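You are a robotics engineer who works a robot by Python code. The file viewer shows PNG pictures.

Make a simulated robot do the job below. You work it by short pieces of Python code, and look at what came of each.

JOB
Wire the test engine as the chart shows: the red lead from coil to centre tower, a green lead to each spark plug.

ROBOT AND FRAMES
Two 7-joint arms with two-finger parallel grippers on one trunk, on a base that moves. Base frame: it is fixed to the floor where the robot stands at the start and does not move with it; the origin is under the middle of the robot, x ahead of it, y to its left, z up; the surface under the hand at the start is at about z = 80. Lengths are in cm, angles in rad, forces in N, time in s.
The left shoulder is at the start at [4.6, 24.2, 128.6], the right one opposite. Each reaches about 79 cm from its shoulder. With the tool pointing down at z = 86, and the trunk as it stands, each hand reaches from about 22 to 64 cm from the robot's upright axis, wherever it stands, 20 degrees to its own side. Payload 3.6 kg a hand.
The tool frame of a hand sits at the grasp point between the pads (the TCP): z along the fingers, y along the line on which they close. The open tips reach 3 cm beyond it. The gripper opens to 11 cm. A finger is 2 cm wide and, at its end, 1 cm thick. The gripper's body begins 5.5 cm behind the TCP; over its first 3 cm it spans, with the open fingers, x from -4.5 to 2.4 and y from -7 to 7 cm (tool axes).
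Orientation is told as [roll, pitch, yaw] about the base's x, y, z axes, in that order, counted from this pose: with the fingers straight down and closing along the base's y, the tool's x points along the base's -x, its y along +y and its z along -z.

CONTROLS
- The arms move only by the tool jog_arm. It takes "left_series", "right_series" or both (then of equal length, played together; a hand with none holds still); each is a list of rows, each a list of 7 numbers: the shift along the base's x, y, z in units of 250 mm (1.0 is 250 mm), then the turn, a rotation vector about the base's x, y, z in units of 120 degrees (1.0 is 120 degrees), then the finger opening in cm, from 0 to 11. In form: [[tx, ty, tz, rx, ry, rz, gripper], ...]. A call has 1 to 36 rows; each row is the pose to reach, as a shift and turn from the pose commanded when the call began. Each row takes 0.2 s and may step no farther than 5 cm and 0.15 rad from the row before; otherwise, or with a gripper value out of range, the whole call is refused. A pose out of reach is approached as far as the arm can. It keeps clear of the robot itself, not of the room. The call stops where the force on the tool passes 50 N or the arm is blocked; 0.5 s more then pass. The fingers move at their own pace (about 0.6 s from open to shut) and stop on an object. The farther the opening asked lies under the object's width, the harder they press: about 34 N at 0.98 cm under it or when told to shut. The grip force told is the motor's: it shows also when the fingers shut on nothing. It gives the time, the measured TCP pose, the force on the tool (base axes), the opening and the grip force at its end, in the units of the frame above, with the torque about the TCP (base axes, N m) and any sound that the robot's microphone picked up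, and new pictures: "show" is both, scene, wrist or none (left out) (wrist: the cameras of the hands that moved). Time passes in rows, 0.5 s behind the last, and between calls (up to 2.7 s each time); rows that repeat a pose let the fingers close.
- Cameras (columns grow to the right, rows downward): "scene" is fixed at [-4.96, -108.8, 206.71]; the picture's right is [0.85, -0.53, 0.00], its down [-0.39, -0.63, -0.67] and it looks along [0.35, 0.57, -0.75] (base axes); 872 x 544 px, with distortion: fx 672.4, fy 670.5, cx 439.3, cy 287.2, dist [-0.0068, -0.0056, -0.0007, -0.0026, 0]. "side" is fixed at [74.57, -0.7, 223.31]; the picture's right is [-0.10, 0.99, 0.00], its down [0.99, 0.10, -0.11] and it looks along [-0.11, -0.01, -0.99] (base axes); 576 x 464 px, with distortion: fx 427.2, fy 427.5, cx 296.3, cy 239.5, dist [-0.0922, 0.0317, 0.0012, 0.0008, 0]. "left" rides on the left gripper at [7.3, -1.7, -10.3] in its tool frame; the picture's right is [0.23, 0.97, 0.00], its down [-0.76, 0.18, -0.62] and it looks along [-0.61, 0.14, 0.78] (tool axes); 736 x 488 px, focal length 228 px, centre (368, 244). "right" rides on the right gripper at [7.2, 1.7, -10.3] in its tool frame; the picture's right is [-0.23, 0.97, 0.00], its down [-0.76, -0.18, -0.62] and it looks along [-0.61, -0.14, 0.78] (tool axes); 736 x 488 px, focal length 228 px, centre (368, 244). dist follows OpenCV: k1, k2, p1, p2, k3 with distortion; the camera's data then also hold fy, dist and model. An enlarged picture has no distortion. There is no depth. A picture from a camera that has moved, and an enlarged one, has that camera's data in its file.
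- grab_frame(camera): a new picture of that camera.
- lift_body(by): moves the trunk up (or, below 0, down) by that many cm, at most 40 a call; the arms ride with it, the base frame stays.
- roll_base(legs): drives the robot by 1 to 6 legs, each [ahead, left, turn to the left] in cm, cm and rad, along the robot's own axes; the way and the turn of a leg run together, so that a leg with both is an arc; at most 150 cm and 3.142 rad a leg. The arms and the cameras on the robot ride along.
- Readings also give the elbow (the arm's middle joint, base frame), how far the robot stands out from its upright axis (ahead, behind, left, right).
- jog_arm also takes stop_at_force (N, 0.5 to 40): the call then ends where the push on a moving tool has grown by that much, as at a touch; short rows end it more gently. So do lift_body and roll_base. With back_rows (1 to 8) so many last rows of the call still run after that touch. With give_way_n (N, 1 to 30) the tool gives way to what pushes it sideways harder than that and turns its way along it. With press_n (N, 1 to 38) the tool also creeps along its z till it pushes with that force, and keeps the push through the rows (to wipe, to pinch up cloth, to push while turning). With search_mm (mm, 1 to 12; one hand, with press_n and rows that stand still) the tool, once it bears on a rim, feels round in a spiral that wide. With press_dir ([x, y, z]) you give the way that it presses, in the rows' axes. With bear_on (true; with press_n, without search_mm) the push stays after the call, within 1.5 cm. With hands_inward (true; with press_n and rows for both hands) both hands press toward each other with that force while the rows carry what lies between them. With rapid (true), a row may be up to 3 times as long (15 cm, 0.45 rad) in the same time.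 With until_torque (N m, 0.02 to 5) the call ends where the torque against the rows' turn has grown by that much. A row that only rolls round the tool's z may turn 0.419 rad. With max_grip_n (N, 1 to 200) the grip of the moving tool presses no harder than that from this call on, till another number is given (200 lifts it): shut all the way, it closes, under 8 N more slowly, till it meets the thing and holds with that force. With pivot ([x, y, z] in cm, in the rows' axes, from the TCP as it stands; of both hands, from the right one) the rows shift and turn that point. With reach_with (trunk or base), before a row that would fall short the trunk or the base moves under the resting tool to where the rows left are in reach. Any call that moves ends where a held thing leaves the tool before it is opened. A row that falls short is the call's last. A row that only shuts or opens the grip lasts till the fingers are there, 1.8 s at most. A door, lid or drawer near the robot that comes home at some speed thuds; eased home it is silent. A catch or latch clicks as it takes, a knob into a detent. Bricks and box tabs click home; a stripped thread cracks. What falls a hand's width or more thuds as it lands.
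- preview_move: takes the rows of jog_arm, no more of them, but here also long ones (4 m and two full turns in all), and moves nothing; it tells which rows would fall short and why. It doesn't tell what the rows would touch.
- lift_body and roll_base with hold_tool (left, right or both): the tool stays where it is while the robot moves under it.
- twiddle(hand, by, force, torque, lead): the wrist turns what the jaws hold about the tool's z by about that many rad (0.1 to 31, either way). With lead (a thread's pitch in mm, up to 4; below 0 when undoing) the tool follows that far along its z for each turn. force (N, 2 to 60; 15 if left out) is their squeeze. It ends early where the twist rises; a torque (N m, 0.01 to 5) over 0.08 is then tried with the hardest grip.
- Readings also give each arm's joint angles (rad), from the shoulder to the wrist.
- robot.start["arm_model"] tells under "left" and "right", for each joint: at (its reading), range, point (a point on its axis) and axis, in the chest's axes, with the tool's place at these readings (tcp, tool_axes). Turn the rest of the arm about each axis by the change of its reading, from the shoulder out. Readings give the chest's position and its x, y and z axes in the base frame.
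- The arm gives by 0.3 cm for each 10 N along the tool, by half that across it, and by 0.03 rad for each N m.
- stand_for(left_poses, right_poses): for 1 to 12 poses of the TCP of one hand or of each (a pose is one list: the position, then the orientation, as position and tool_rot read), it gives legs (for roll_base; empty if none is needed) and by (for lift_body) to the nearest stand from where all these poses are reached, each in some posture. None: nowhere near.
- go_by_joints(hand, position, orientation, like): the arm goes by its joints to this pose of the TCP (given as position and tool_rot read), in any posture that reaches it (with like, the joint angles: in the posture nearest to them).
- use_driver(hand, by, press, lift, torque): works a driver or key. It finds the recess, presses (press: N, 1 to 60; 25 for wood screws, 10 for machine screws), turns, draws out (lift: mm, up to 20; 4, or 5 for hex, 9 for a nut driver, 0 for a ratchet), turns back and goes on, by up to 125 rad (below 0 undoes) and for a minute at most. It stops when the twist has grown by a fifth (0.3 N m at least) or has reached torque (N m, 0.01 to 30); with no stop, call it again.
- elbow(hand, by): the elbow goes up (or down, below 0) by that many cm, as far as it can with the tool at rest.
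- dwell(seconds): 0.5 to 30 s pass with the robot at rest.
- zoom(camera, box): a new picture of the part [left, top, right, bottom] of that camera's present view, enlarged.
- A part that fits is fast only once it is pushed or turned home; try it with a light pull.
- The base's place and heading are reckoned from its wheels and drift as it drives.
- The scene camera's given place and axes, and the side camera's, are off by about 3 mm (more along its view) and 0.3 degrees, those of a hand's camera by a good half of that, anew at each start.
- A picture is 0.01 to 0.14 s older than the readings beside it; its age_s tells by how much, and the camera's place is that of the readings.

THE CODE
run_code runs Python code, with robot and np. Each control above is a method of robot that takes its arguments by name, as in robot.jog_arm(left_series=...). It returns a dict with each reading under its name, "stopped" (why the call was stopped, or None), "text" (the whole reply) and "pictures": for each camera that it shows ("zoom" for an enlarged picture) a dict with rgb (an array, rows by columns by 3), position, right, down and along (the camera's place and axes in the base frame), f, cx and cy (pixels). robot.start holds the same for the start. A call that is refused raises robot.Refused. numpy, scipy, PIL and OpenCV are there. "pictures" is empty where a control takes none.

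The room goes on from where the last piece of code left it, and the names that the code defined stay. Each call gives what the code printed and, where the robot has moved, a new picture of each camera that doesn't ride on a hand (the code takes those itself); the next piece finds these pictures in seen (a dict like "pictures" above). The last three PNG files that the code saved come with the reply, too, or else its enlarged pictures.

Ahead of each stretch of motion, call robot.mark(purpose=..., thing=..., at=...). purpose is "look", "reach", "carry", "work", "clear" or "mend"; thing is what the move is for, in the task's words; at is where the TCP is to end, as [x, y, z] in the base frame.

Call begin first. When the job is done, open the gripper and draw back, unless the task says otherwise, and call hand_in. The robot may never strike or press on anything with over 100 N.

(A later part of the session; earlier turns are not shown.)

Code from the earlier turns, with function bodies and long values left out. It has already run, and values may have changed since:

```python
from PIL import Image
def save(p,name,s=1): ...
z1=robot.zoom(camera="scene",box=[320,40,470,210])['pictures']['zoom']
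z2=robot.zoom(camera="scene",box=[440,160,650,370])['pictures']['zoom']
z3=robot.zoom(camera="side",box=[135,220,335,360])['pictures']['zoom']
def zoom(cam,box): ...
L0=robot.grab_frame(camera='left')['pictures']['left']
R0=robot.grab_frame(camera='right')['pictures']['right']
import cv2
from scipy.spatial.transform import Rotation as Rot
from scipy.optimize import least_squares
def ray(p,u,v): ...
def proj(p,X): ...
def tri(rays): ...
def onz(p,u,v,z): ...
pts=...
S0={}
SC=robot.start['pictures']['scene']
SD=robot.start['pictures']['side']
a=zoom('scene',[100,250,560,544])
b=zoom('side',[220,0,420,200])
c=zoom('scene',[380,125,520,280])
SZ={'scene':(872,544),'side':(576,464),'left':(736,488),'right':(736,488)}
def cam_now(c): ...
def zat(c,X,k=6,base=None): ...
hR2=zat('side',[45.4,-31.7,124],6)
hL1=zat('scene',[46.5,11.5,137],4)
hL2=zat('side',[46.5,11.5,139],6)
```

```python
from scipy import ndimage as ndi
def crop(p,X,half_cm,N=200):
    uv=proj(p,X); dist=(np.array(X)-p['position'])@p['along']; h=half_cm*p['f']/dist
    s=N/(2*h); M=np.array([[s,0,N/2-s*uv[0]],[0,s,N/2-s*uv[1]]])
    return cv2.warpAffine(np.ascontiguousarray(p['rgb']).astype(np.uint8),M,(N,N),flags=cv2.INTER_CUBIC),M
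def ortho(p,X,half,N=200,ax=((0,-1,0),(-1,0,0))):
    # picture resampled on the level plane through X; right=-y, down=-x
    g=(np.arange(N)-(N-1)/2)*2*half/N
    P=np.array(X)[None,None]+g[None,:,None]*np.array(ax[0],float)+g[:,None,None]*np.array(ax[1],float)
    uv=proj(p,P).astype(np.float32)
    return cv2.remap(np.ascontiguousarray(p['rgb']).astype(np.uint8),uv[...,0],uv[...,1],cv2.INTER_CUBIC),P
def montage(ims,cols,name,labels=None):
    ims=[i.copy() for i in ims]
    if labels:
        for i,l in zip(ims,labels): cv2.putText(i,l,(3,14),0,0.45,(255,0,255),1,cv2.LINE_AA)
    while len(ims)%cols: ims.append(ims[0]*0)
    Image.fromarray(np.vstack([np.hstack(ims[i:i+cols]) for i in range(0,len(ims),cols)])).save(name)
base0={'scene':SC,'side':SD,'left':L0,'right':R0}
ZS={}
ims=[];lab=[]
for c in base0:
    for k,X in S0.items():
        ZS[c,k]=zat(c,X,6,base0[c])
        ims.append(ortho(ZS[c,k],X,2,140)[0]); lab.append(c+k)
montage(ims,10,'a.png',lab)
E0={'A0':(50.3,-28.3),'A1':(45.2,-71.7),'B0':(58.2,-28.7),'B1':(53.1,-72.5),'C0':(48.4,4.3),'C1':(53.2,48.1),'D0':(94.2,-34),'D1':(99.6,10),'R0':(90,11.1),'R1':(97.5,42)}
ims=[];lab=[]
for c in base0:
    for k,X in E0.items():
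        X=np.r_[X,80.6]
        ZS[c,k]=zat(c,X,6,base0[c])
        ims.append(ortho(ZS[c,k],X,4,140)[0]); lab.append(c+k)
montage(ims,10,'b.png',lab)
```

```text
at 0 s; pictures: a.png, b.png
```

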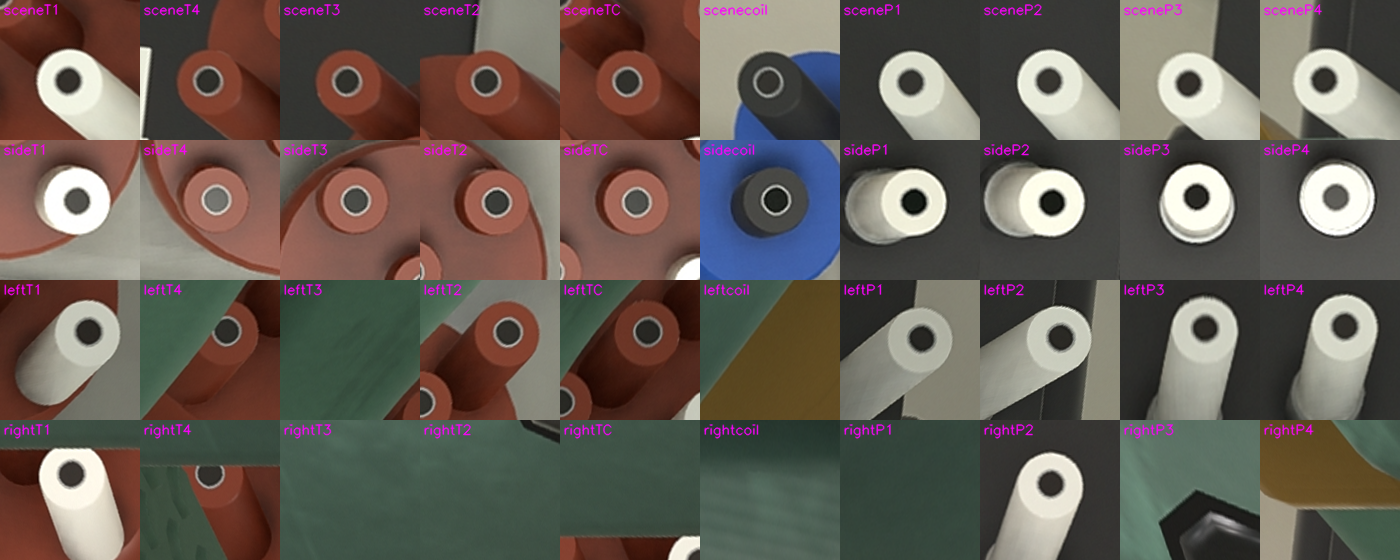

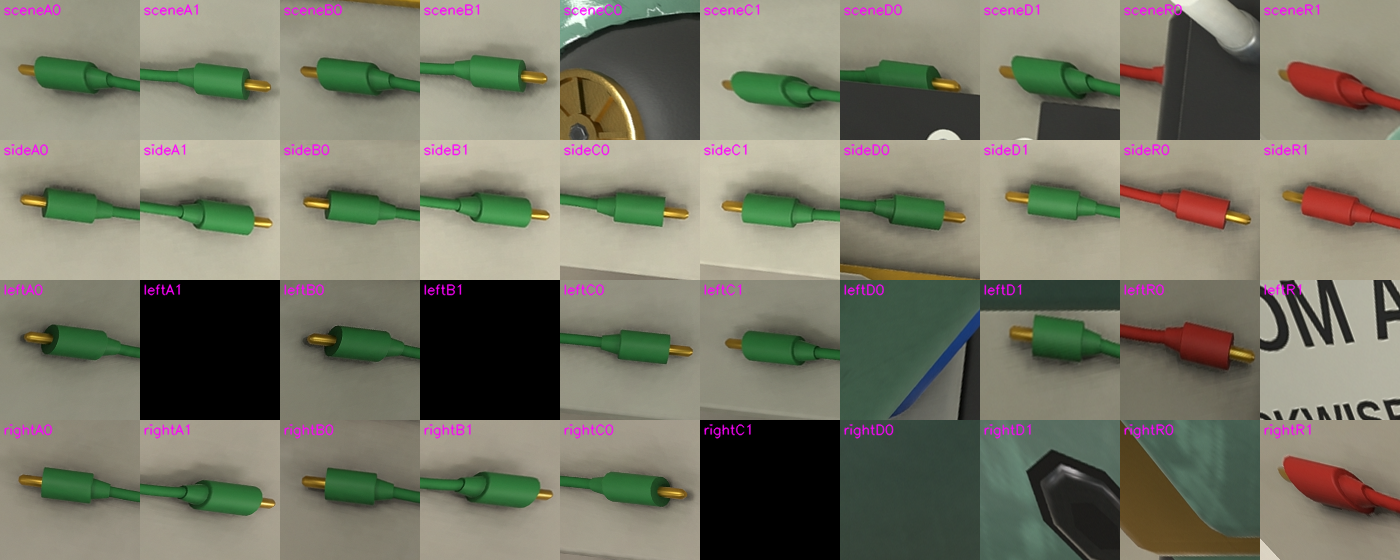

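```python
def find_sock(p,X,half=1.6,N=200,rng=1.0):
    im,P=ortho(p,X,half,N); g=ndi.gaussian_filter(im[...,1:].astype(float).mean(-1),1.5)
    gy,gx=np.gradient(g); s=N/(2*half)
    r=int(0.5*s); yy,xx=np.mgrid[-r:r+1,-r:r+1]; rr=np.hypot(xx,yy)+1e-9
    w=np.exp(-((rr/s-0.345)/0.02)**2/2)
    sc=cv2.filter2D(gx,-1,w*xx/rr)+cv2.filter2D(gy,-1,w*yy/rr)
    sc[np.linalg.norm(P-X,axis=-1)>rng]=0
    i,j=np.unravel_index(sc.argmax(),sc.shape)
    return P[i,j],sc.max()/w.sum()
def nrm(p,X):
    d=np.array(X)-p['position']; return np.stack([d@p['right'],d@p['down']],-1)/(d@p['along'])[...,None]
def unit(v): v=np.array(v,float); return v/np.linalg.norm(v)
PL=dict(rb=0.9,L=2.8,rp=0.29,lp=1.4,rc0=0.6,rc1=0.4,lc=1.0)
_t=np.linspace(0,2*np.pi,40,endpoint=False)
def plug_parts(c,ax,D=None):
    D=D or PL; ax=unit(ax); e1=unit(np.cross(ax,[0.3,0.5,0.81] if abs(ax@[0.3,0.5,0.81])<0.9 else [1,0,0])); e2=np.cross(ax,e1)
    circ=lambda s,r: c+s*ax+r*(np.cos(_t)[:,None]*e1+np.sin(_t)[:,None]*e2)
    h=D['L']/2
    boot=np.vstack([circ(h,D['rb']),circ(-h+0.1,D['rb']),circ(-h,D['rb']-0.1)])
    pin=np.vstack([circ(h,D['rp']),circ(h+D['lp']-0.3,D['rp']),circ(h+D['lp']-0.1,D['rp']*0.7),circ(h+D['lp'],D['rp']*0.4)])
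    cone=np.vstack([circ(-h,D['rc0']),circ(-h-D['lc'],D['rc1'])])
    return boot,pin,cone
def sd_hull(P,Q):
    H=cv2.convexHull((P*1000).astype(np.float32),returnPoints=False)[:,0]; V=P[H]; E=np.roll(V,-1,0)-V
    W=Q[:,None]-V[None]; t=np.clip((W*E).sum(-1)/((E*E).sum(-1)+1e-18),0,1)
    d=np.linalg.norm(W-t[...,None]*E,axis=-1).min(1)
    cr=E[None,:,0]*W[...,1]-E[None,:,1]*W[...,0]
    ins=(cr>=-1e-14).all(1)|(cr<=1e-14).all(1)
    return np.where(ins,-d,d)
def plug_sd(p,c,ax,Q,D=None,parts=(0,1,2)):
    z=(c-p['position'])@p['along']; pp=plug_parts(c,ax,D)
    return np.min([sd_hull(nrm(p,pp[i]),Q) for i in parts],0)*z
def masks(p):
    im=cv2.GaussianBlur(np.ascontiguousarray(p['rgb']).astype(np.float32),(0,0),0.8); r,g,b=im[...,0]+1,im[...,1]+1,im[...,2]+1
    green=(g>1.25*r)&(g>1.3*b); red=(r>1.45*g)&(r>1.6*b)&(g<1.5*b+5); gold=(r>1.02*g)&(g>1.45*b)&~red
    return green,red,gold
def contour(p,col):
    green,red,gold=masks(p); m=(red if col=='r' else green)|gold
    m=ndi.binary_fill_holes(ndi.binary_closing(m,iterations=2)); m=ndi.binary_opening(m,iterations=1)
    v1,u1=np.nonzero(m[:,1:]!=m[:,:-1]); v2,u2=np.nonzero(m[1:]!=m[:-1])
    uv=np.r_[np.c_[u1+0.5,v1],np.c_[u2,v2+0.5]]
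    return (uv-[p['cx'],p['cy']])/p['f']
def near_contour(p,col,c,ax,tol,n=120):
    Q=contour(p,col); z=(c-p['position'])@p['along']
    Q=Q[np.linalg.norm(Q-nrm(p,c),axis=1)*z<6]
    if len(Q)==0: return Q
    Q=Q[np.abs(plug_sd(p,c,ax,Q))<tol]
    if len(Q)==0: return Q
    Q=Q[plug_sd(p,c,ax,Q,parts=(0,1))<plug_sd(p,c,ax,Q,parts=(2,))]
    return Q[np.random.RandomState(0).permutation(len(Q))[:n]]
def fit_plug(ps,col,c,ax,z=None,tols=(1.2,0.5,0.2),fixel=None):
    c=np.array(c,float); ax=unit(ax)
    for tol in tols:
        Qs=[near_contour(p,col,c,ax,tol) for p in ps]
        e1=unit(np.cross(ax,[0,0,1] if abs(ax[2])<0.9 else [1,0,0])); e2=np.cross(ax,e1)
        def f(x):
            cc=c+x[:3]; aa=unit(ax+x[3]*e1+x[4]*e2)
            r=[plug_sd(p,cc,aa,Q) for p,Q in zip(ps,Qs) if len(Q)]
            r.append(x*0.01)
            if z is not None: r.append(np.ones(100)*(cc[2]-z))
            if fixel is not None: r.append(np.ones(100)*(aa[2]-fixel))
            return np.concatenate(r)
        s=least_squares(f,np.zeros(5),loss='soft_l1',f_scale=0.04,diff_step=None,x_scale=[1,1,1,.5,.5],max_nfev=40)
        c=c+s.x[:3]; ax=unit(ax+s.x[3]*e1+s.x[4]*e2)
    return c,ax,Qs,float(np.median(np.abs(s.fun[:sum(len(Q) for Q in Qs)])))
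def overlay(p,c,ax,half=4,N=280,extra=None):
    im,M=crop(p,c,half,N)
    for P in plug_parts(c,ax):
        uv=proj(p,P)@M[:,:2].T+M[:,2]; H=cv2.convexHull((uv*16).astype(np.int32))
        cv2.polylines(im,[H],True,(255,0,255),1,cv2.LINE_AA,4)
    return im
vis_s={'scene':list(S0),'side':list(S0),'left':['T1','T4','T2','TC','P1','P2','P3','P4'],'right':['T1','T4','P2']}
obs_s=[]
for c in vis_s:
    for k in vis_s[c]:
        X,sc=find_sock(ZS[c,k],S0[k]); obs_s.append((c,k,nrm(ZS[c,k],X)))
vis_e={'scene':['A0','A1','B0','B1','C1','D1','R1'],'side':list(E0),'left':['A0','B0','C0','C1','D1','R0'],'right':['A0','A1','B0','B1','C0','R1']}
sg={'A0':1,'A1':-1,'B0':1,'B1':-1,'C0':-1,'C1':1,'D0':-1,'D1':1,'R0':-1,'R1':1}
obs_e=[];ims=[];lab=[]
for c in vis_e:
    for k in vis_e[c]:
        ax=sg[k]*unit([0.2 if k[0]=='R' else 0.1,1,0])
        cc,aa,Qs,e=fit_plug([ZS[c,k]],'r' if k[0]=='R' else 'g',np.r_[E0[k],80.7],ax,z=80.7,fixel=0)
        obs_e.append((c,k,Qs[0])); ims.append(overlay(ZS[c,k],cc,aa,3.5,200)); lab.append(f'{c}{k} {e:.3f}')
montage(ims,7,'a.png',lab)
```

```text
at 0 s; pictures: a.png
```

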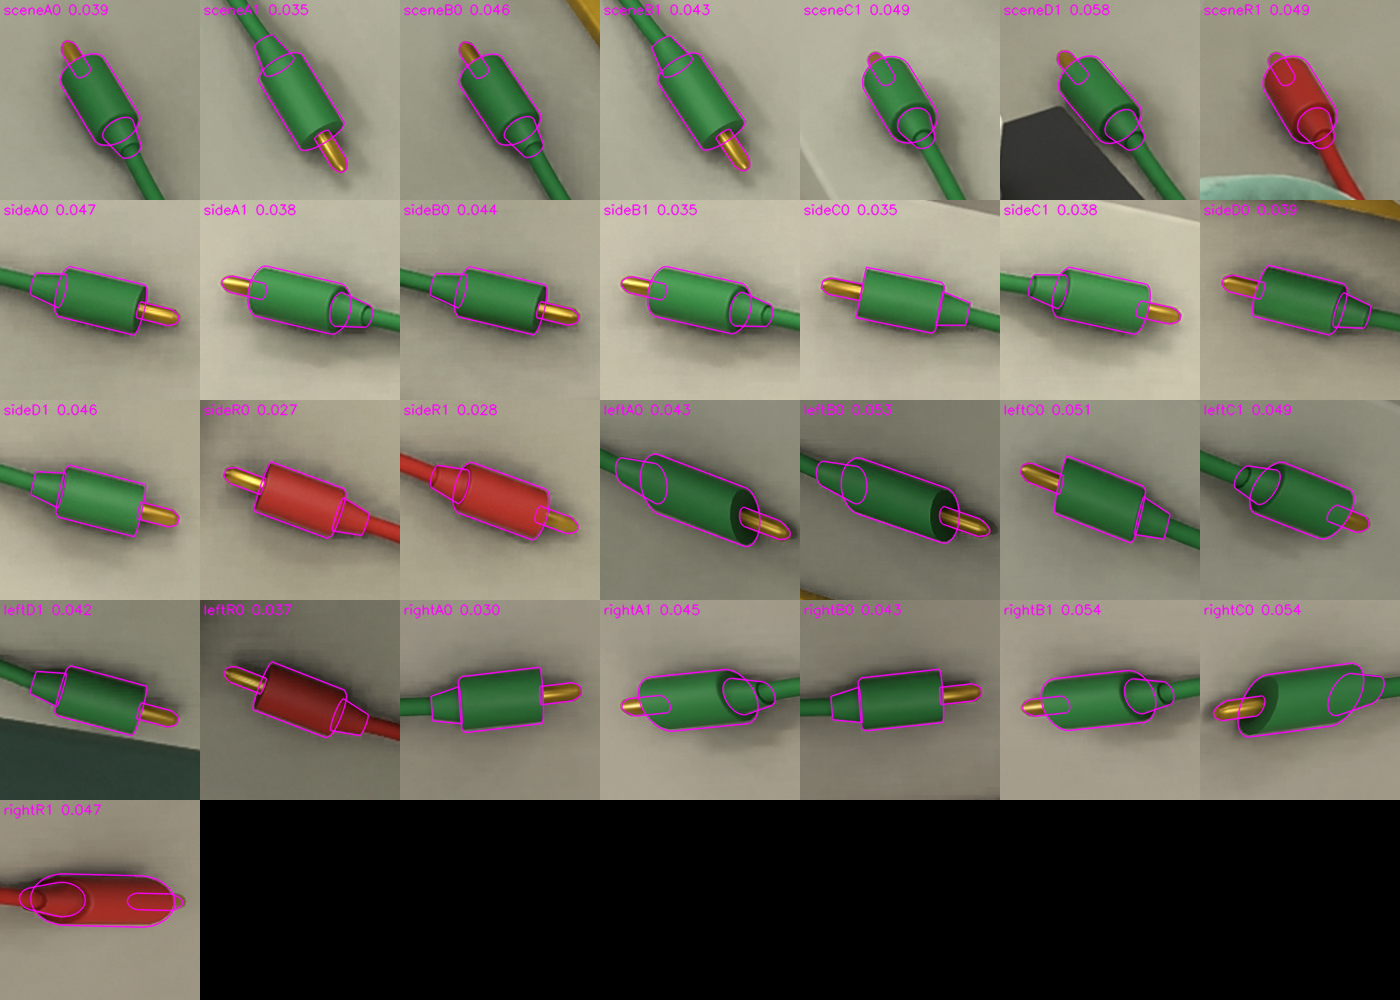

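```python
import time
def adj(p,x):
    # x: shift (camera axes, cm) and turn (camera axes, rad)
    q=dict(p); A=np.c_[p['right'],p['down'],p['along']]; U,_,Vt=np.linalg.svd(A); A=U@Vt
    q['position']=np.array(p['position'])+A@x[:3]; B=A@Rot.from_rotvec(x[3:]).as_matrix()
    q['right'],q['down'],q['along']=B.T; return q
t0=time.time()
# plug sizes first
fits=[]
for c,k,Q in obs_e:
    ax=sg[k]*unit([0.2 if k[0]=='R' else 0.1,1,0])
    cc,aa,Qs,e=fit_plug([ZS[c,k]],'r' if k[0]=='R' else 'g',np.r_[E0[k],80.7],ax,z=80.7,fixel=0)
    def f(x):
        D=dict(PL,rb=x[3],L=x[4],rp=x[5],lp=x[6]); return plug_sd(ZS[c,k],np.r_[x[:2],80.7],np.array([np.cos(x[2]),np.sin(x[2]),0]),Q,D)
    s=least_squares(f,[cc[0],cc[1],np.arctan2(aa[1],aa[0]),0.88,2.8,0.29,1.4],loss='soft_l1',f_scale=0.03); fits.append(s.x)
fits=np.array(fits); print(np.median(fits[:,3:],0),fits[:,3:].std(0))
m=np.median(fits[:,3:],0); PL.update(rb=m[0],L=m[1],rp=m[2],lp=m[3])
obs=list(obs_s); yaws={}
for (c,k,Q),x in zip(obs_e,fits):
    cc,aa,Qs,e=fit_plug([ZS[c,k]],'r' if k[0]=='R' else 'g',np.r_[x[:2],80.7],[np.cos(x[2]),np.sin(x[2]),0],z=80.7,fixel=0,tols=(0.2,))
    obs.append((c,k,nrm(ZS[c,k],cc))); yaws.setdefault(k,[]).append(round(float(np.degrees(np.arctan2(aa[1],aa[0]))),1))
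print(yaws)
cams=list(base0); names=list(S0)+list(E0)
X0=np.array([S0[k] for k in S0]+[np.r_[E0[k],80.7] for k in E0])
sig={'scene':[.3,.3,.5,.005,.005,.005],'side':[.3,.3,.5,.005,.005,.005],'left':[.17,.17,.25,.003,.003,.003],'right':[.17,.17,.25,.003,.003,.003]}
def f(x):
    C={c:adj(ZS[c,'T1'],x[6*i:6*i+6]) for i,c in enumerate(cams)}; X=x[24:].reshape(-1,3); r=[]
    for c,k,q in obs:
        P=X[names.index(k)]; r+=list((nrm(C[c],P)-q)*((P-C[c]['position'])@C[c]['along'])/(0.02 if k in S0 else 0.04))
    for i,c in enumerate(cams): r+=list(x[6*i:6*i+6]/sig[c])
    r+=list((X[10:,2]-X[10:,2].mean())/0.02)+list((X[:5,2]-X[:5,2].mean())/0.01)+list((X[6:10,2]-X[6:10,2].mean())/0.01)
    return np.array(r)
s=least_squares(f,np.r_[np.zeros(24),X0.ravel()],loss='soft_l1',f_scale=2)
cov=np.linalg.inv(s.jac.T@s.jac)
CAL={c:s.x[6*i:6*i+6] for i,c in enumerate(cams)}; W=dict(zip(names,s.x[24:].reshape(-1,3)))
for c in CAL: print(c,CAL[c][:3],np.degrees(CAL[c][3:]))
for k in W: print(k,W[k])
print(np.sqrt((s.fun[:2*len(obs)]**2).mean()),np.sqrt(np.diag(cov))[24:27],time.time()-t0)
ch1=zoom('side',[340,240,520,325]); save(ch1,'a.png',2)
```

```text
[0.843 2.83  0.306 1.418] [0.008 0.023 0.027 0.026]
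{'A0': [82.8, 82.3, 82.7, 82.6], 'A1': [-96.9, -97.6, -97.7], 'B0': [83.4, 82.8, 83.4, 83.3], 'B1': [-96.2, -96.8, -96.8], 'C1': [83.9, 83.8, 83.8], 'D1': [82.2, 82.2, 82.7], 'R1': [76.2, 76.6, 75.9], 'C0': [-96.0, -96.1, -96.1], 'D0': [-97.7], 'R0': [-103.5, -103.6]}
scene [ 0.02  -0.017  0.282] [0.127 0.207 0.273]
side [-0.019 -0.045  0.032] [-0.028 -0.    -0.015]
left [ 0.115  0.011 -0.055] [-0.006  0.068  0.044]
right [-0.111  0.039  0.079] [-0.068  0.111  0.007]
T1 [ 68.824 -19.887  97.815]
T4 [ 69.327 -15.412  97.818]
T3 [ 73.793 -15.917  97.817]
T2 [ 73.301 -20.389  97.817]
TC [ 71.311 -17.908  97.817]
coil [ 85.076 -25.471 100.799]
P1 [ 81.084 -43.16   93.019]
P2 [ 70.131 -41.942  93.017]
P3 [85.858 -0.4   93.018]
P4 [74.913  0.828 93.019]
A0 [ 50.618 -28.252  80.801]
A1 [ 44.883 -72.292  80.798]
B0 [ 58.409 -28.822  80.804]
B1 [ 53.192 -72.932  80.801]
C0 [48.492  3.741 80.8  ]
C1 [53.211 47.91  80.799]
D0 [ 94.076 -34.315  80.8  ]
D1 [100.015   9.728  80.8  ]
R0 [90.034 10.37  80.799]
R1 [97.712 41.861 80.797]
0.2106342085500284 [0.163 0.128 0.196] 8.731982231140137
at 0 s; pictures: a.png
```

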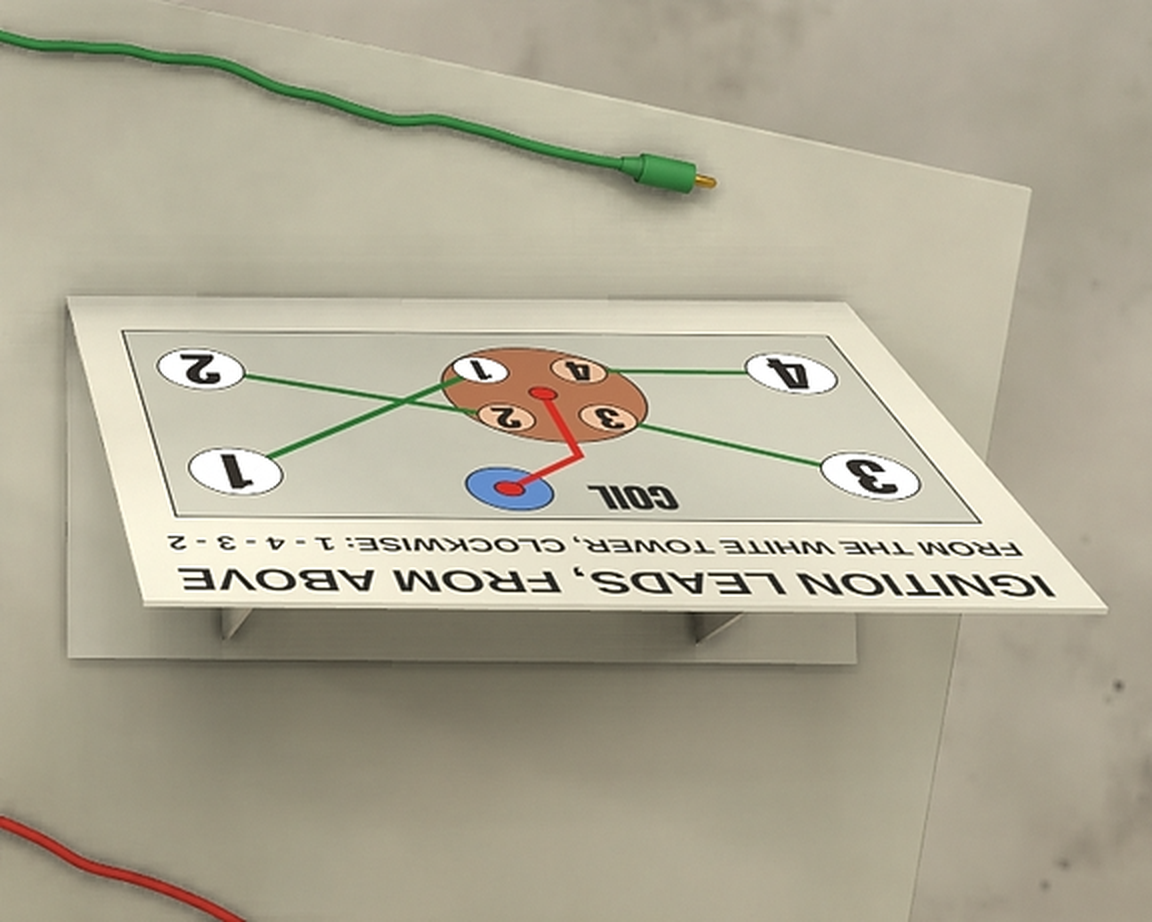

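```python
A_=lambda p,c: adj(p,CAL[c])
z1c,z2c,z3c,ch1c=A_(z1,'scene'),A_(z2,'scene'),A_(z3,'side'),A_(ch1,'side')
print('chart top R',tri([ray(z1c,617,233),ray(ch1c,72,302)]),'top L',tri([ray(z1c,334,27),ray(ch1c,554,305)]))
for uv in [(34,148),(423,151),(34,328),(428,331)]: print(onz(ch1c,*uv,80.2))
print('plate',[tri([ray(z2c,*p),ray(z3c,*q)]) for p,q in [((452,458),(84,80)),((663,374),(35,277)),((356,329),(226,110)),((382,51),(478,375))]])
print('yellow',[onz(z3c,*q,80.8) for q in [(152,73),(480,145),(432,380),(95,306)]])
print('cover',[onz(z3c,*q,88) for q in [(58,102),(24,245),(539,206),(510,352)]])
print('coil base', tri([ray(z2c,500,221),(W['coil'],np.array([0,0,1.]))]),'coil shoulder',tri([ray(z2c,512,153),(W['coil'],np.array([0,0,1.]))]))
print('T1 base', tri([ray(z2c,331,206),(W['T1'],np.array([0,0,1.]))]))
SDc=A_(SD,'side');SCc=A_(SC,'scene')
print('table',[onz(SDc,u,v,80) for u,v in [(83,150),(35,343),(467,439),(501,239)]])
# chest profile in plane y=-0.2, from the side camera
bc=A_(b,'side'); ac=A_(a,'scene')
def ony(p,u,v,y=-0.2):
    o,d=ray(p,u,v); return o+d*(y-o[1])/d[1]
cs=zoom('scene',[30,20,330,400]); csc=A_(cs,'scene')
im=np.ascontiguousarray(cs['rgb']).copy(); im=cv2.resize(im,None,fx=2,fy=2)
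for (u,v),col in [((322,108),(255,0,0)),((770,143),(0,0,255)),((515,376),(255,255,0)),((525,412),(255,0,255))]:
    o,d=ray(bc,u/1.8,v/1.8)
    for x in range(0,26,5):
        P=o+d*(x-o[0])/d[0]; q=(proj(csc,P)*2).astype(int); cv2.circle(im,tuple(q.tolist()),3,col,-1); cv2.putText(im,f'{x},{P[2]:.0f}',tuple(q.tolist()),0,0.4,col,1)
for z,r in [(90,14),(80,10),(70,13),(55,17),(40,20)]:
    P=np.c_[r*np.cos(_t),r*np.sin(_t),z+0*_t]; cv2.polylines(im,[(proj(csc,P)*2).astype(np.int32)],True,(255,255,255),1)
Image.fromarray(im[:,300:1500]).save('a.png')
```

```text
chart top R (array([ 78.31 ,  17.933, 106.331]), [0.02, 0.02]) top L (array([ 74.179,  59.754, 106.379]), [0.02, 0.02])
[63.198 16.54  80.2  ]
[59.103 58.401 80.2  ]
[82.336 18.298 80.2  ]
[78.238 60.091 80.2  ]
plate [(array([ 64.227, -44.748,  88.998]), [0.06, 0.06]), (array([ 86.338, -47.154,  88.661]), [0.01, 0.01]), (array([ 65.944, -28.533,  89.165]), [0.11, 0.11]), (array([91.896,  2.299, 88.971]), [0.24, 0.24])]
yellow [array([ 61.87 , -39.484,  80.8  ]), array([66.281,  0.105, 80.8  ]), array([93.871, -2.59 , 80.8  ]), array([ 89.605, -42.46 ,  80.8  ])]
cover [array([ 66.872, -47.594,  88.   ]), array([ 83.053, -49.103,  88.   ]), array([72.765,  7.301, 88.   ]), array([88.993,  5.706, 88.   ])]
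coil base (array([ 85.106, -25.503,  90.384]), [0.04, 0.04]) coil shoulder (array([ 85.054, -25.447,  99.054]), [0.03, 0.03])
T1 base (array([ 68.848, -19.907,  96.119]), [0.03, 0.03])
table [array([ 35.435, -80.989,  80.   ]), array([103.827, -87.264,  80.   ]), array([119.228,  60.73 ,  80.   ]), array([51.665, 67.657, 80.   ])]
at 0 s; pictures: a.png
```

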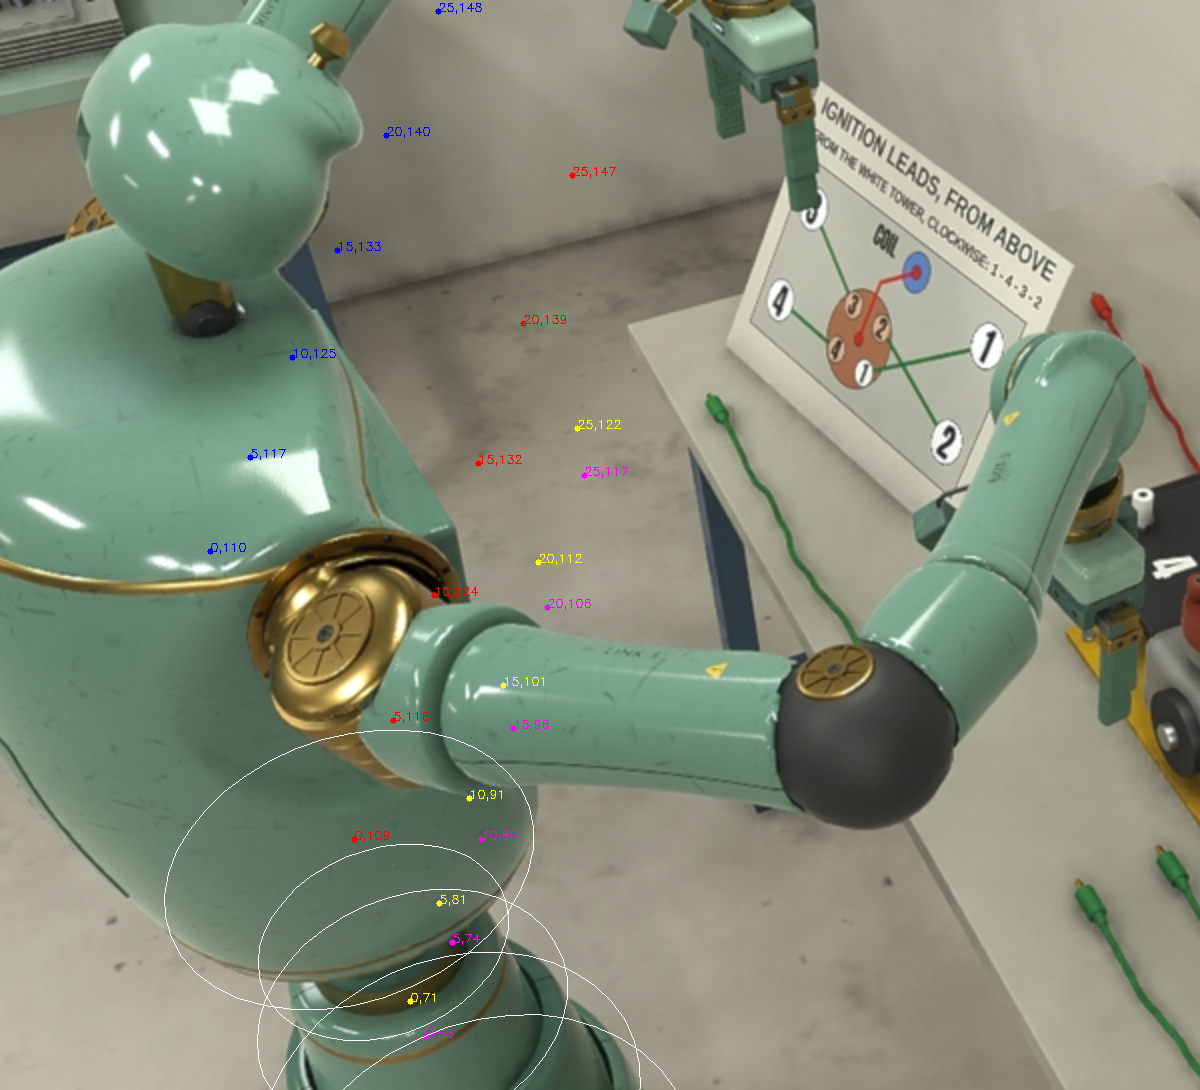

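```python
AM=robot.start['arm_model']
for h in AM:
    for k in ('at','range','point','axis','tcp','tool_axes'): AM[h][k]=np.array(AM[h][k],float)
def rod(a,t):
    a=a/np.linalg.norm(a); K=np.array([[0,-a[2],a[1]],[a[2],0,-a[0]],[-a[1],a[0],0]]); return np.eye(3)+np.sin(t)*K+(1-np.cos(t))*K@K
def fk(h,q,ch):
    m=AM[h]; t,R=ch[0].copy(),ch[1].copy(); P=[];Ax=[]
    for i in range(7):
        P.append(R@m['point'][i]+t); Ax.append(R@m['axis'][i]); Ri=rod(m['axis'][i],q[i]-m['at'][i])
        t=t+R@(m['point'][i]-Ri@m['point'][i]); R=R@Ri
    return R@m['tcp']+t,R@m['tool_axes'].T,np.array(P),np.array(Ax)
CH0=(np.array(robot.start['chest position']),np.array(robot.start['chest axes']).T)
def Rz(a): return rod(np.array([0,0,1.]),a)
def chest(x,y,hd,dz=0): return (np.array([x,y,0])+Rz(hd)@np.array([3.0,0.12,128.72+dz]),Rz(hd)@CH0[1])
def ori(a,tau):
    a,tau=np.radians([a,tau]); z=np.array([-np.sin(tau)*np.cos(a),-np.sin(tau)*np.sin(a),-np.cos(tau)]); x=np.array([np.cos(tau)*np.cos(a),np.cos(tau)*np.sin(a),-np.sin(tau)])
    return np.c_[x,np.cross(z,x),z]
Rd=np.diag([-1.,1,-1])
def rpy(R): return Rot.from_matrix(R@Rd).as_euler('xyz')
def Rof(r): return Rot.from_euler('xyz',r).as_matrix()@Rd
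def ik(h,p,R,ch,q0,it=60,lim=True):
    q=np.array(q0,float); rg=AM[h]['range']
    for i in range(it):
        t,Rr,P,Ax=fk(h,q,ch); e=np.r_[(p-t)/30,Rot.from_matrix(R@Rr.T).as_rotvec()]
        if np.abs(e).max()<1e-4: break
        J=np.r_[np.cross(Ax,t-P).T/30,Ax.T]
        dq=J.T@np.linalg.solve(J@J.T+1e-3*np.eye(6),e)
        if lim:
            bad=((q<=rg[:,0])&(dq<0))|((q>=rg[:,1])&(dq>0))
            if bad.any(): J[:,bad]=0; dq=J.T@np.linalg.solve(J@J.T+1e-3*np.eye(6),e)
        q=q+dq*min(1,0.4/(np.abs(dq).max()+1e-9))
        if lim: q=np.clip(q,rg[:,0],rg[:,1])
    return q,np.abs(e).max()
def swivel(h,P):
    s,e,w=P[1],P[3],P[5]; n=unit(w-s); up=unit(np.array([0,0,1.])-n*n[2]); out=np.cross(up,n)*(1 if h=='left' else -1)
    return np.degrees(np.arctan2((e-s)@out,(e-s)@up))
def ik_sw(h,p,R,ch,sw,sgn):
    w=p-R[:,2]*19.0
    def f(x):
        P=fk(h,np.r_[x,0,0,0],ch)[2]; return np.r_[P[5]-w,(swivel(h,P)-sw)*0.1]
    s=least_squares(f,AM[h]['at'][:4],bounds=(AM[h]['range'][:4,0]-1,AM[h]['range'][:4,1]+1))
    if np.abs(s.fun).max()>0.2: return None
    for q5 in (0,2,-2):
        def g(x): return Rot.from_matrix(R@fk(h,np.r_[s.x,x],ch)[1].T).as_rotvec()
        s2=least_squares(g,[q5,sgn*1.3,0],bounds=([-9,min(0,sgn*3.14),-9],[9,max(0,sgn*3.14),9]))
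        if np.abs(s2.fun).max()<0.01: return np.r_[s.x,(s2.x+np.pi)%(2*np.pi)-np.pi]
for h in AM:
    t,R,P,_=fk(h,robot.start[h+'_joint angles'],CH0); print(h,t,P[3],swivel(h,P),np.linalg.norm(t-R[:,2]*19-P[5]))
def gp(c,R,d=2.2): return np.array(c)-R[:,2]*d
up=np.array([0,0,1.])
far=chest(23,-25,-0.9,-8); main=chest(23,-25,-0.1,-8)
T=[('left','R0',W['R0'],ori(-103.5,-10),far),('left','D1',W['D1'],ori(82,-25),far),('left','B0',W['B0'],ori(83,-30),main),('left','C0',W['C0'],ori(-96,-30),main),
('left','TC',W['TC']+1.4*up,ori(160,80),main),('left','P3',W['P3']+1.4*up,ori(160,65),main),('left','P4',W['P4']+1.4*up,ori(170,60),main),('left','T2',W['T2']+1.4*up,ori(-141,60),main),('left','T1',W['T1']+1.4*up,ori(175,60),main),
('right','B1',W['B1'],ori(-97,-30),main),('right','A1',W['A1'],ori(-97,-30),main),('right','B0',W['B0'],ori(83,-30),main),('right','coil',W['coil']+1.4*up,ori(-120,50),main),('right','P2',W['P2']+1.4*up,ori(-130,60),main),('right','P1',W['P1']+1.4*up,ori(-110,60),main),('right','T3',W['T3']+1.4*up,ori(132,40),main),('right','T4',W['T4']+1.4*up,ori(178,45),main)]
for h,n,c,R,ch in T:
    for sw in (30,75):
        print(h,n,sw,*[None if q is None else np.round(q,2) for q in (ik_sw(h,gp(c,R),R,ch,sw,sg_) for sg_ in (1,-1))])
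r=robot.preview_move(left_series=[[0,0,-0.5,0,0,0.6,5]]); print(r)
```

```text
left [ 46.631  11.483 132.357] [ 29.351  33.897 145.213] 72.70331028264567 0.00160571382179908
right [ 45.477 -31.833 117.632] [ 22.218 -49.093 136.36 ] 80.6640292338047 0.005003222149632561
left R0 30 [ 1.28  1.66 -2.29  0.88 -0.78  1.1  -2.47] [ 1.28  1.66 -2.29  0.88  2.95 -1.1   1.27]
left R0 75 [ 2.27  1.92 -2.55  0.88 -1.72  1.43 -2.34] [ 2.27  1.92 -2.55  0.88  2.24 -1.43  1.62]
left D1 30 [ 1.22  1.27 -2.24  0.55 -1.44  1.1   1.36] [ 1.22  1.27 -2.24  0.55  2.3  -1.1  -1.19]
left D1 75 [ 0.53  1.26 -0.82  0.56 -2.29  1.37  1.28] [ 0.53  1.26 -0.82  0.56  1.63 -1.37 -1.09]
left B0 30 [ 1.79 -0.55 -2.59  1.31 -1.38  1.33  2.67] [ 1.79 -0.55 -2.59  1.31  2.51 -1.33  0.28]
left B0 75 [ 1.43 -0.24 -2.08  1.31 -2.29  1.95  2.53] [ 1.43 -0.24 -2.08  1.31  2.13 -1.95  0.66]
left C0 30 [-0.89  1.97 -0.17  2.19 -0.98  0.2  -1.72] [-0.89  1.97 -0.17  2.19  2.27 -0.2   1.52]
left C0 75 [ 2.34  1.84 -2.99  2.19 -1.9   1.02 -1.54] [ 2.34  1.84 -2.99  2.19  1.78 -1.02  2.15]
left TC 30 [ 1.98  0.16 -2.76  2.32  2.27  2.08 -1.18] [ 1.98  0.16 -2.76  2.32  0.53 -2.08 -2.91]
left TC 75 [ 1.51  0.71 -2.17  2.32  2.16  1.75 -1.72] [ 1.51  0.71 -2.17  2.32  0.1  -1.75  2.5 ]
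left P3 30 [ 2.07  0.66 -2.91  1.8   2.32  0.84 -0.56] [ 2.07  0.66 -2.91  1.8  -0.39 -0.84  3.02]
left P3 75 [ 1.44  1.11 -1.87  1.8   2.88  0.53 -1.57] [ 1.44  1.11 -1.87  1.8   0.   -0.53  1.84]
left P4 30 [ 2.21  0.71 -3.04  2.25  2.5   1.2  -0.9 ] [ 2.21  0.71 -3.04  2.25  0.02 -1.2   2.9 ]
left P4 75 [ 1.46  1.29 -1.97  2.25  2.8   1.03 -1.74] [ 1.46  1.29 -1.97  2.25  0.21 -1.03  1.95]
left T2 30 [ 2.12 -0.26 -2.43  1.73 -2.29  1.78 -1.03] [ 2.12 -0.26 -2.43  1.73  1.96 -1.78 -3.06]
left T2 75 [ 1.66  0.07 -1.93  1.73  2.79  2.77 -1.94] [ 1.66  0.07 -1.93  1.73  2.07 -2.77 -2.66]
left T1 30 [ 2.22 -0.03 -2.54  2.35 -3.07  1.66 -0.89] [ 2.22 -0.03 -2.54  2.35  1.07 -1.66 -3.03]
left T1 75 [ 1.69  0.44 -2.05  2.35  2.73  2.13 -1.79] [ 1.69  0.44 -2.05  2.35  1.06 -2.13  2.81]
right B1 30 [ 1.97  0.72 -2.92  1.96 -2.33  1.12  2.67] [ 1.97  0.72 -2.92  1.96  1.42 -1.12  0.14]
right B1 75 [ 1.19  1.19 -1.77  1.96 -2.89  1.83  2.  ] [ 1.19  1.19 -1.77  1.96  1.41 -1.83  0.01]
right A1 30 [ 1.99  0.87 -3.02  2.21 -2.65  1.26  2.83] [ 1.99  0.87 -3.02  2.21  1.19 -1.26  0.39]
right A1 75 [ 0.7   1.36 -1.38  2.21 -3.1   1.91  2.02] [ 0.7   1.36 -1.38  2.21  1.28 -1.91  0.12]
right B0 30 [ 1.88  0.01 -2.7   1.91  2.53  0.19  2.2 ] [ 1.88  0.01 -2.7   1.91 -0.52 -0.19 -0.85]
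right B0 75 [ 1.46  0.46 -2.09  1.91 -2.17  0.64 -0.09] [ 1.46  0.46 -2.09  1.91  1.3  -0.64 -2.9 ]
right coil 30 [ 2.05  0.01 -2.57  1.22  0.46  0.45  1.5 ] [ 2.05  0.01 -2.57  1.22 -2.46 -0.45 -1.42]
right coil 75 [ 1.71  0.27 -1.86  1.22 -1.2   0.59  2.52] [ 1.71  0.27 -1.86  1.22  2.25 -0.59 -0.32]
right P2 30 [ 2.11  0.51 -2.87  2.02  1.78  0.69 -0.37] [ 2.11  0.51 -2.87  2.02 -1.   -0.69  3.13]
right P2 75 [ 1.54  1.01 -1.99  2.02 -2.65  0.16 -2.37] [ 1.54  1.01 -1.99  2.02  0.57 -0.16  0.85]
right P1 30 [ 1.86  0.39 -2.72  1.2   0.54  0.96  0.67] [ 1.86  0.39 -2.72  1.2  -2.09 -0.96 -1.96]
right P1 75 [ 1.5   0.67 -1.86  1.2  -0.54  0.83  1.35] [ 1.5   0.67 -1.86  1.2   3.03 -0.83 -1.36]
right T3 30 [ 1.89 -0.77 -2.44  0.63 -1.78  1.76 -1.67] [ 1.89 -0.77 -2.44  0.63  2.45 -1.76  2.56]
right T3 75 [ 1.63 -0.65 -1.85  0.63 -2.71  2.11 -1.86] [ 1.63 -0.65 -1.85  0.63  1.88 -2.11  2.73]
right T4 30 [ 2.24 -0.48 -2.23  1.63 -2.15  1.15 -1.26] [ 2.24 -0.48 -2.23  1.63  1.62 -1.15  2.51]
right T4 75 [ 1.72 -0.23 -1.84  1.63 -2.84  1.82 -1.8 ] [ 1.72 -0.23 -1.84  1.63  1.44 -1.82  2.49]
{'stopped': None, 'text': 'every row is in reach', 'every row is in reach': '', 'pictures': {}}
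at 0 s; pictures: scene, side
```

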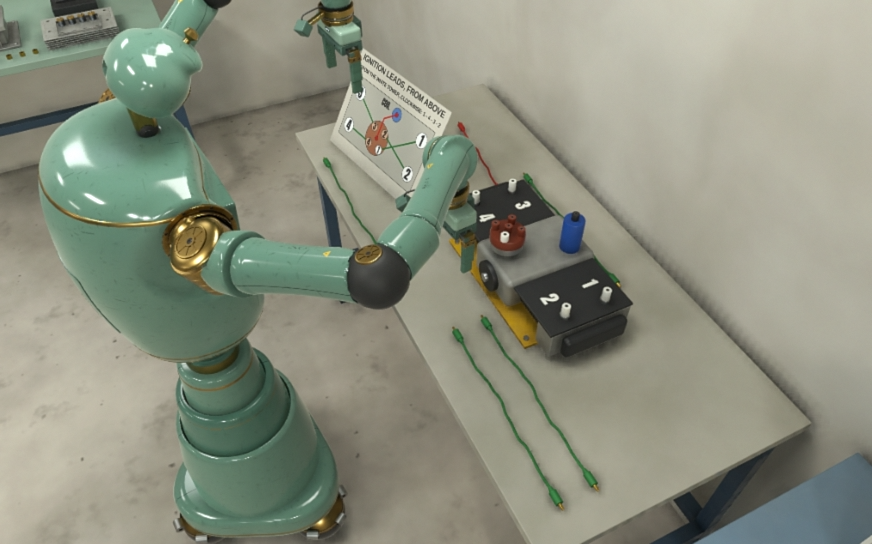

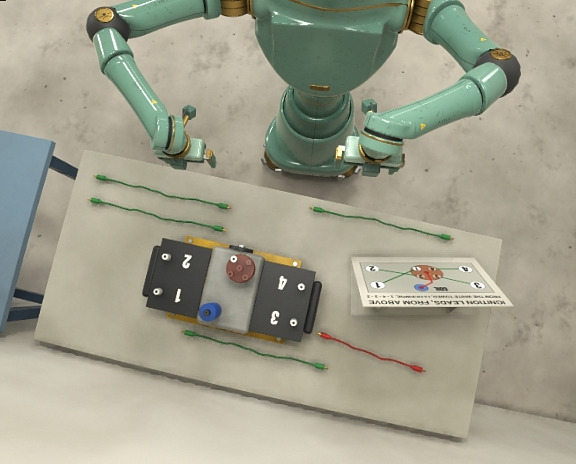

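```python
F180=np.diag([-1.,-1,1])
def ori2(a,tau): return ori(a,tau)@F180
dz=-8
Fs=chest(27,10,0.7,dz); Ms=chest(16,-14,-0.1,dz); Ls=chest(18,7,-0.1,dz); Rs=chest(16,-41,-0.1,dz)
S=lambda k:W[k]+1.4*up
T=[('right','R0',W['R0'],ori2(-103.5,-10),Fs),('right','R0up',np.array([85,5,125]),ori2(-150,60),Fs),('right','hang',np.array([62,-18,125]),ori2(-130,80),Ms),('left','hang',np.array([62,-12,105]),ori2(150,70),Ms),
('right','coil',S('coil'),ori2(-130,80),Ms),('left','TC',S('TC'),ori2(150,70),Ms),
('right','D1',W['D1'],ori2(82,-20),Fs),('left','P3',S('P3'),ori2(165,70),Ls),('right','T3',S('T3'),ori2(129,70),Ls),('right','P3',S('P3'),ori2(175,70),Ls),('left','T3',S('T3'),ori2(129,70),Ls),
('right','C0',W['C0'],ori2(-96,-20),Ls),('left','C1',W['C1'],ori2(84,-20),Ls),('right','T4',S('T4'),ori2(175,70),Ls),('left','P4',S('P4'),ori2(160,70),Ls),
('left','B0',W['B0'],ori2(83,-20),Rs),('right','B1',W['B1'],ori2(-97,-20),Rs),('right','P2',S('P2'),ori2(-140,70),Rs),('left','T2',S('T2'),ori2(-141,70),Rs),('left','P2',S('P2'),ori2(170,70),Rs),('right','T2',S('T2'),ori2(-141,70),Rs),
('left','A0',W['A0'],ori2(83,-20),Rs),('right','A1',W['A1'],ori2(-97,-20),Rs),('right','P1',S('P1'),ori2(-125,70),Rs),('left','T1',S('T1'),ori2(175,70),Rs)]
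for h,n,c,R,ch in T:
    print(h,n,*[None if q is None else np.round(q,1) for q in (ik_sw(h,gp(c,R),R,ch,sw,-1 if h=='left' else 1) for sw in (40,75,110))])
```

```text
right R0 [ 1.8  0.7 -2.6  1.2 -1.4  1.1 -0.6] [ 1.4  0.9 -1.8  1.2 -2.1  1.5 -0.7] [ 0.9  0.8 -0.9  1.2 -2.8  2.  -1. ]
right R0up [ 0.5  2.7 -0.4  2.4 -2.   0.3  1.4] [ 0.7  2.2 -0.3  2.4 -2.1  1.   0.8] [ 1.8  1.7 -1.1  2.4 -2.4  1.7  0.4]
right hang [ 2.7  0.5 -2.5  2.2  2.4  0.5  2.8] [ 2.2  0.8 -1.8  2.2 -2.8  0.5  1.4] [ 1.4  0.7 -1.   2.2 -2.5  0.9  0.5]
left hang [ 2.2  0.3 -2.5  2.5  0.4 -1.5 -0.3] [ 1.8  0.7 -2.1  2.5  0.5 -1.5 -0.9] [ 1.   0.7 -1.3  2.5  0.5 -1.6 -1.5]
right coil [ 1.8  0.3 -2.5  1.   1.2  0.8 -2.7] [ 1.5  0.4 -1.9  1.   0.4  0.5 -2.2] [ 1.2  0.4 -1.2  1.  -0.8  0.5 -1.5]
left TC [ 2.   0.2 -2.5  2.   0.3 -1.2 -0.3] [ 1.6  0.5 -2.   2.   0.3 -1.2 -1. ] [ 1.1  0.5 -1.4  2.   0.3 -1.2 -1.6]
right D1 [ 1.6  0.8 -2.5  0.9 -0.7  0.8  1.7] [ 1.3  0.9 -1.6  0.9 -1.5  1.1  1.9] [ 0.9  0.8 -0.8  0.9 -2.1  1.4  1.8]
left P3 [ 1.7 -0.1 -2.5  1.2  0.5 -1.  -0.5] [ 1.5  0.1 -2.   1.2  0.4 -1.1 -1. ] [ 1.1  0.2 -1.4  1.2  0.2 -1.1 -1.4]
right T3 [ 1.9 -0.  -2.4  1.6 -2.8  2.   1.9] [ 1.6  0.2 -2.   1.6  2.7  2.5  1.2] [ 1.2  0.3 -1.4  1.6  1.9  2.8  0.5]
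right P3 [ 1.7 -0.1 -2.5  1.2 -3.   1.1  2. ] [ 1.5  0.1 -2.   1.2  2.9  1.3  1.6] [ 1.1  0.1 -1.4  1.2  2.6  1.3  1.1]
left T3 [ 1.9 -0.2 -2.4  1.4  0.  -0.7 -0.5] [ 1.6  0.  -2.   1.4  0.2 -0.6 -1.2] [ 1.2  0.1 -1.4  1.4  0.4 -0.7 -2. ]
right C0 [ 1.8 -0.4 -2.4  1.7 -1.6  1.1 -0.1] [ 1.5 -0.1 -2.1  1.7 -2.2  1.7 -0.3] [ 1.1  0.  -1.7  1.7 -3.   2.4 -0.8]
left C1 [ 2.1  1.  -2.9  2.1  1.3 -1.1 -3.1] [ 1.   1.4 -1.5  2.1  1.4 -1.7  3. ] [-0.1  1.  -0.2  2.1  1.3 -2.2  2.8]
right T4 [ 2.1  0.4 -2.6  2.2  2.7  1.6  2. ] [ 1.6  0.8 -2.1  2.2  2.6  1.7  1.4] [ 0.9  0.8 -1.2  2.2  2.5  1.6  0.9]
left P4 [ 1.9 -0.  -2.5  1.8  0.6 -1.4 -0.3] [ 1.5  0.3 -2.   1.8  0.4 -1.4 -0.8] [ 1.1  0.3 -1.5  1.8  0.2 -1.4 -1.3]
left B0 [ 1.8  0.1 -2.5  1.7  1.9 -1.1 -2.9] [ 1.5  0.4 -2.   1.7  1.8 -1.7 -2.8] [ 1.   0.5 -1.4  1.7  1.7 -2.4 -2.6]
right B1 [ 1.9  0.4 -2.6  1.9 -2.   1.1 -0.4] [ 1.5  0.8 -2.   1.9 -2.5  1.7 -0.8] [ 0.8  0.8 -1.1  1.9  3.1  2.3 -1.4]
right P2 [ 1.9  0.1 -2.5  1.8  2.4  0.9  2.4] [ 1.5  0.4 -2.   1.8  2.6  0.7  1.7] [ 1.   0.5 -1.4  1.8  3.1  0.6  0.8]
left T2 [ 2.   0.2 -2.5  1.9  1.5 -2.   0.1] [ 1.6  0.5 -2.   1.9  1.4 -2.5  0. ] [ 1.1  0.6 -1.3  1.9  1.  -2.7 -0.4]
left P2 [ 1.9 -0.  -2.5  1.9  0.8 -1.7 -0.1] [ 1.5  0.3 -2.1  1.9  0.6 -1.8 -0.6] [ 1.   0.4 -1.5  1.9  0.3 -1.7 -1.1]
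right T2 [ 1.8 -0.4 -2.4  1.2  3.1  0.7  2.2] [ 1.6 -0.2 -2.   1.2  3.1  0.7  1.5] [ 1.2 -0.2 -1.5  1.2  3.1  0.8  0.9]
left A0 [ 1.9  0.1 -2.6  2.   1.8 -1.1 -2.6] [ 1.5  0.4 -2.1  2.   1.7 -1.7 -2.5] [ 1.   0.5 -1.5  2.   1.8 -2.4 -2.3]
right A1 [ 1.9  0.5 -2.7  2.1 -2.3  1.1 -0.1] [ 1.4  0.9 -2.1  2.1 -2.7  1.8 -0.6] [ 0.6  0.9 -1.1  2.2  2.9  2.4 -1.4]
right P1 [ 1.7  0.1 -2.5  1.   1.2  0.6 -2.7] [ 1.4  0.3 -1.9  1.   0.3  0.3 -2. ] [ 1.1  0.3 -1.3  1.  -1.2  0.4 -1.1]
left T1 [ 2.1  0.7 -2.8  2.3  0.3 -1.6 -0.2] [ 1.6  1.1 -2.1  2.3  0.2 -1.5 -0.9] [ 0.5  1.  -0.8  2.3  0.2 -1.3 -1.5]
at 0 s; pictures: none, as the robot has not moved
```

```python
u1=zoom('scene',[620,410,830,544]); save(u1,'a.png')
u2=zoom('scene',[270,150,430,320]); save(u2,'b.png')
u3=zoom('side',[0,120,140,360]); save(u3,'c.png',1.5)
for st in [(27,10,0.7),(26,2,0.7),(26,-2,0.6),(25,-5,0.55)]:
  for dz in (0,-8):
    R=ori2(-103.5,-10); ch=chest(*st,dz)
    print(st,dz,*[None if q is None else np.round(q,2) for q in (ik_sw('right',gp(W['R0'],R),R,ch,sw,-1) for sw in (50,80))])
```

```text
(27, 10, 0.7) 0 [ 1.42  0.65 -2.26  0.99  2.15 -1.13  3.13] [ 1.14  0.73 -1.61  0.99  1.8  -1.44 -3.04]
(27, 10, 0.7) -8 [ 1.69  0.74 -2.38  1.25  2.19 -1.21 -3.05] [ 1.31  0.87 -1.67  1.25  1.91 -1.6  -2.88]
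(26, 2, 0.7) 0 [ 1.32  0.34 -2.23  0.51  2.4  -1.29  3.01] [ 1.19  0.39 -1.68  0.51  1.94 -1.46  3.1 ]
(26, 2, 0.7) -8 [ 1.59  0.5  -2.31  0.92  2.36 -1.32 -3.09] [ 1.36  0.59 -1.71  0.92  1.99 -1.62 -2.93]
(26, -2, 0.6) 0 None None
(26, -2, 0.6) -8 None None
(25, -5, 0.55) 0 None None
(25, -5, 0.55) -8 None None
at 0 s; pictures: a.png, b.png, c.png
```

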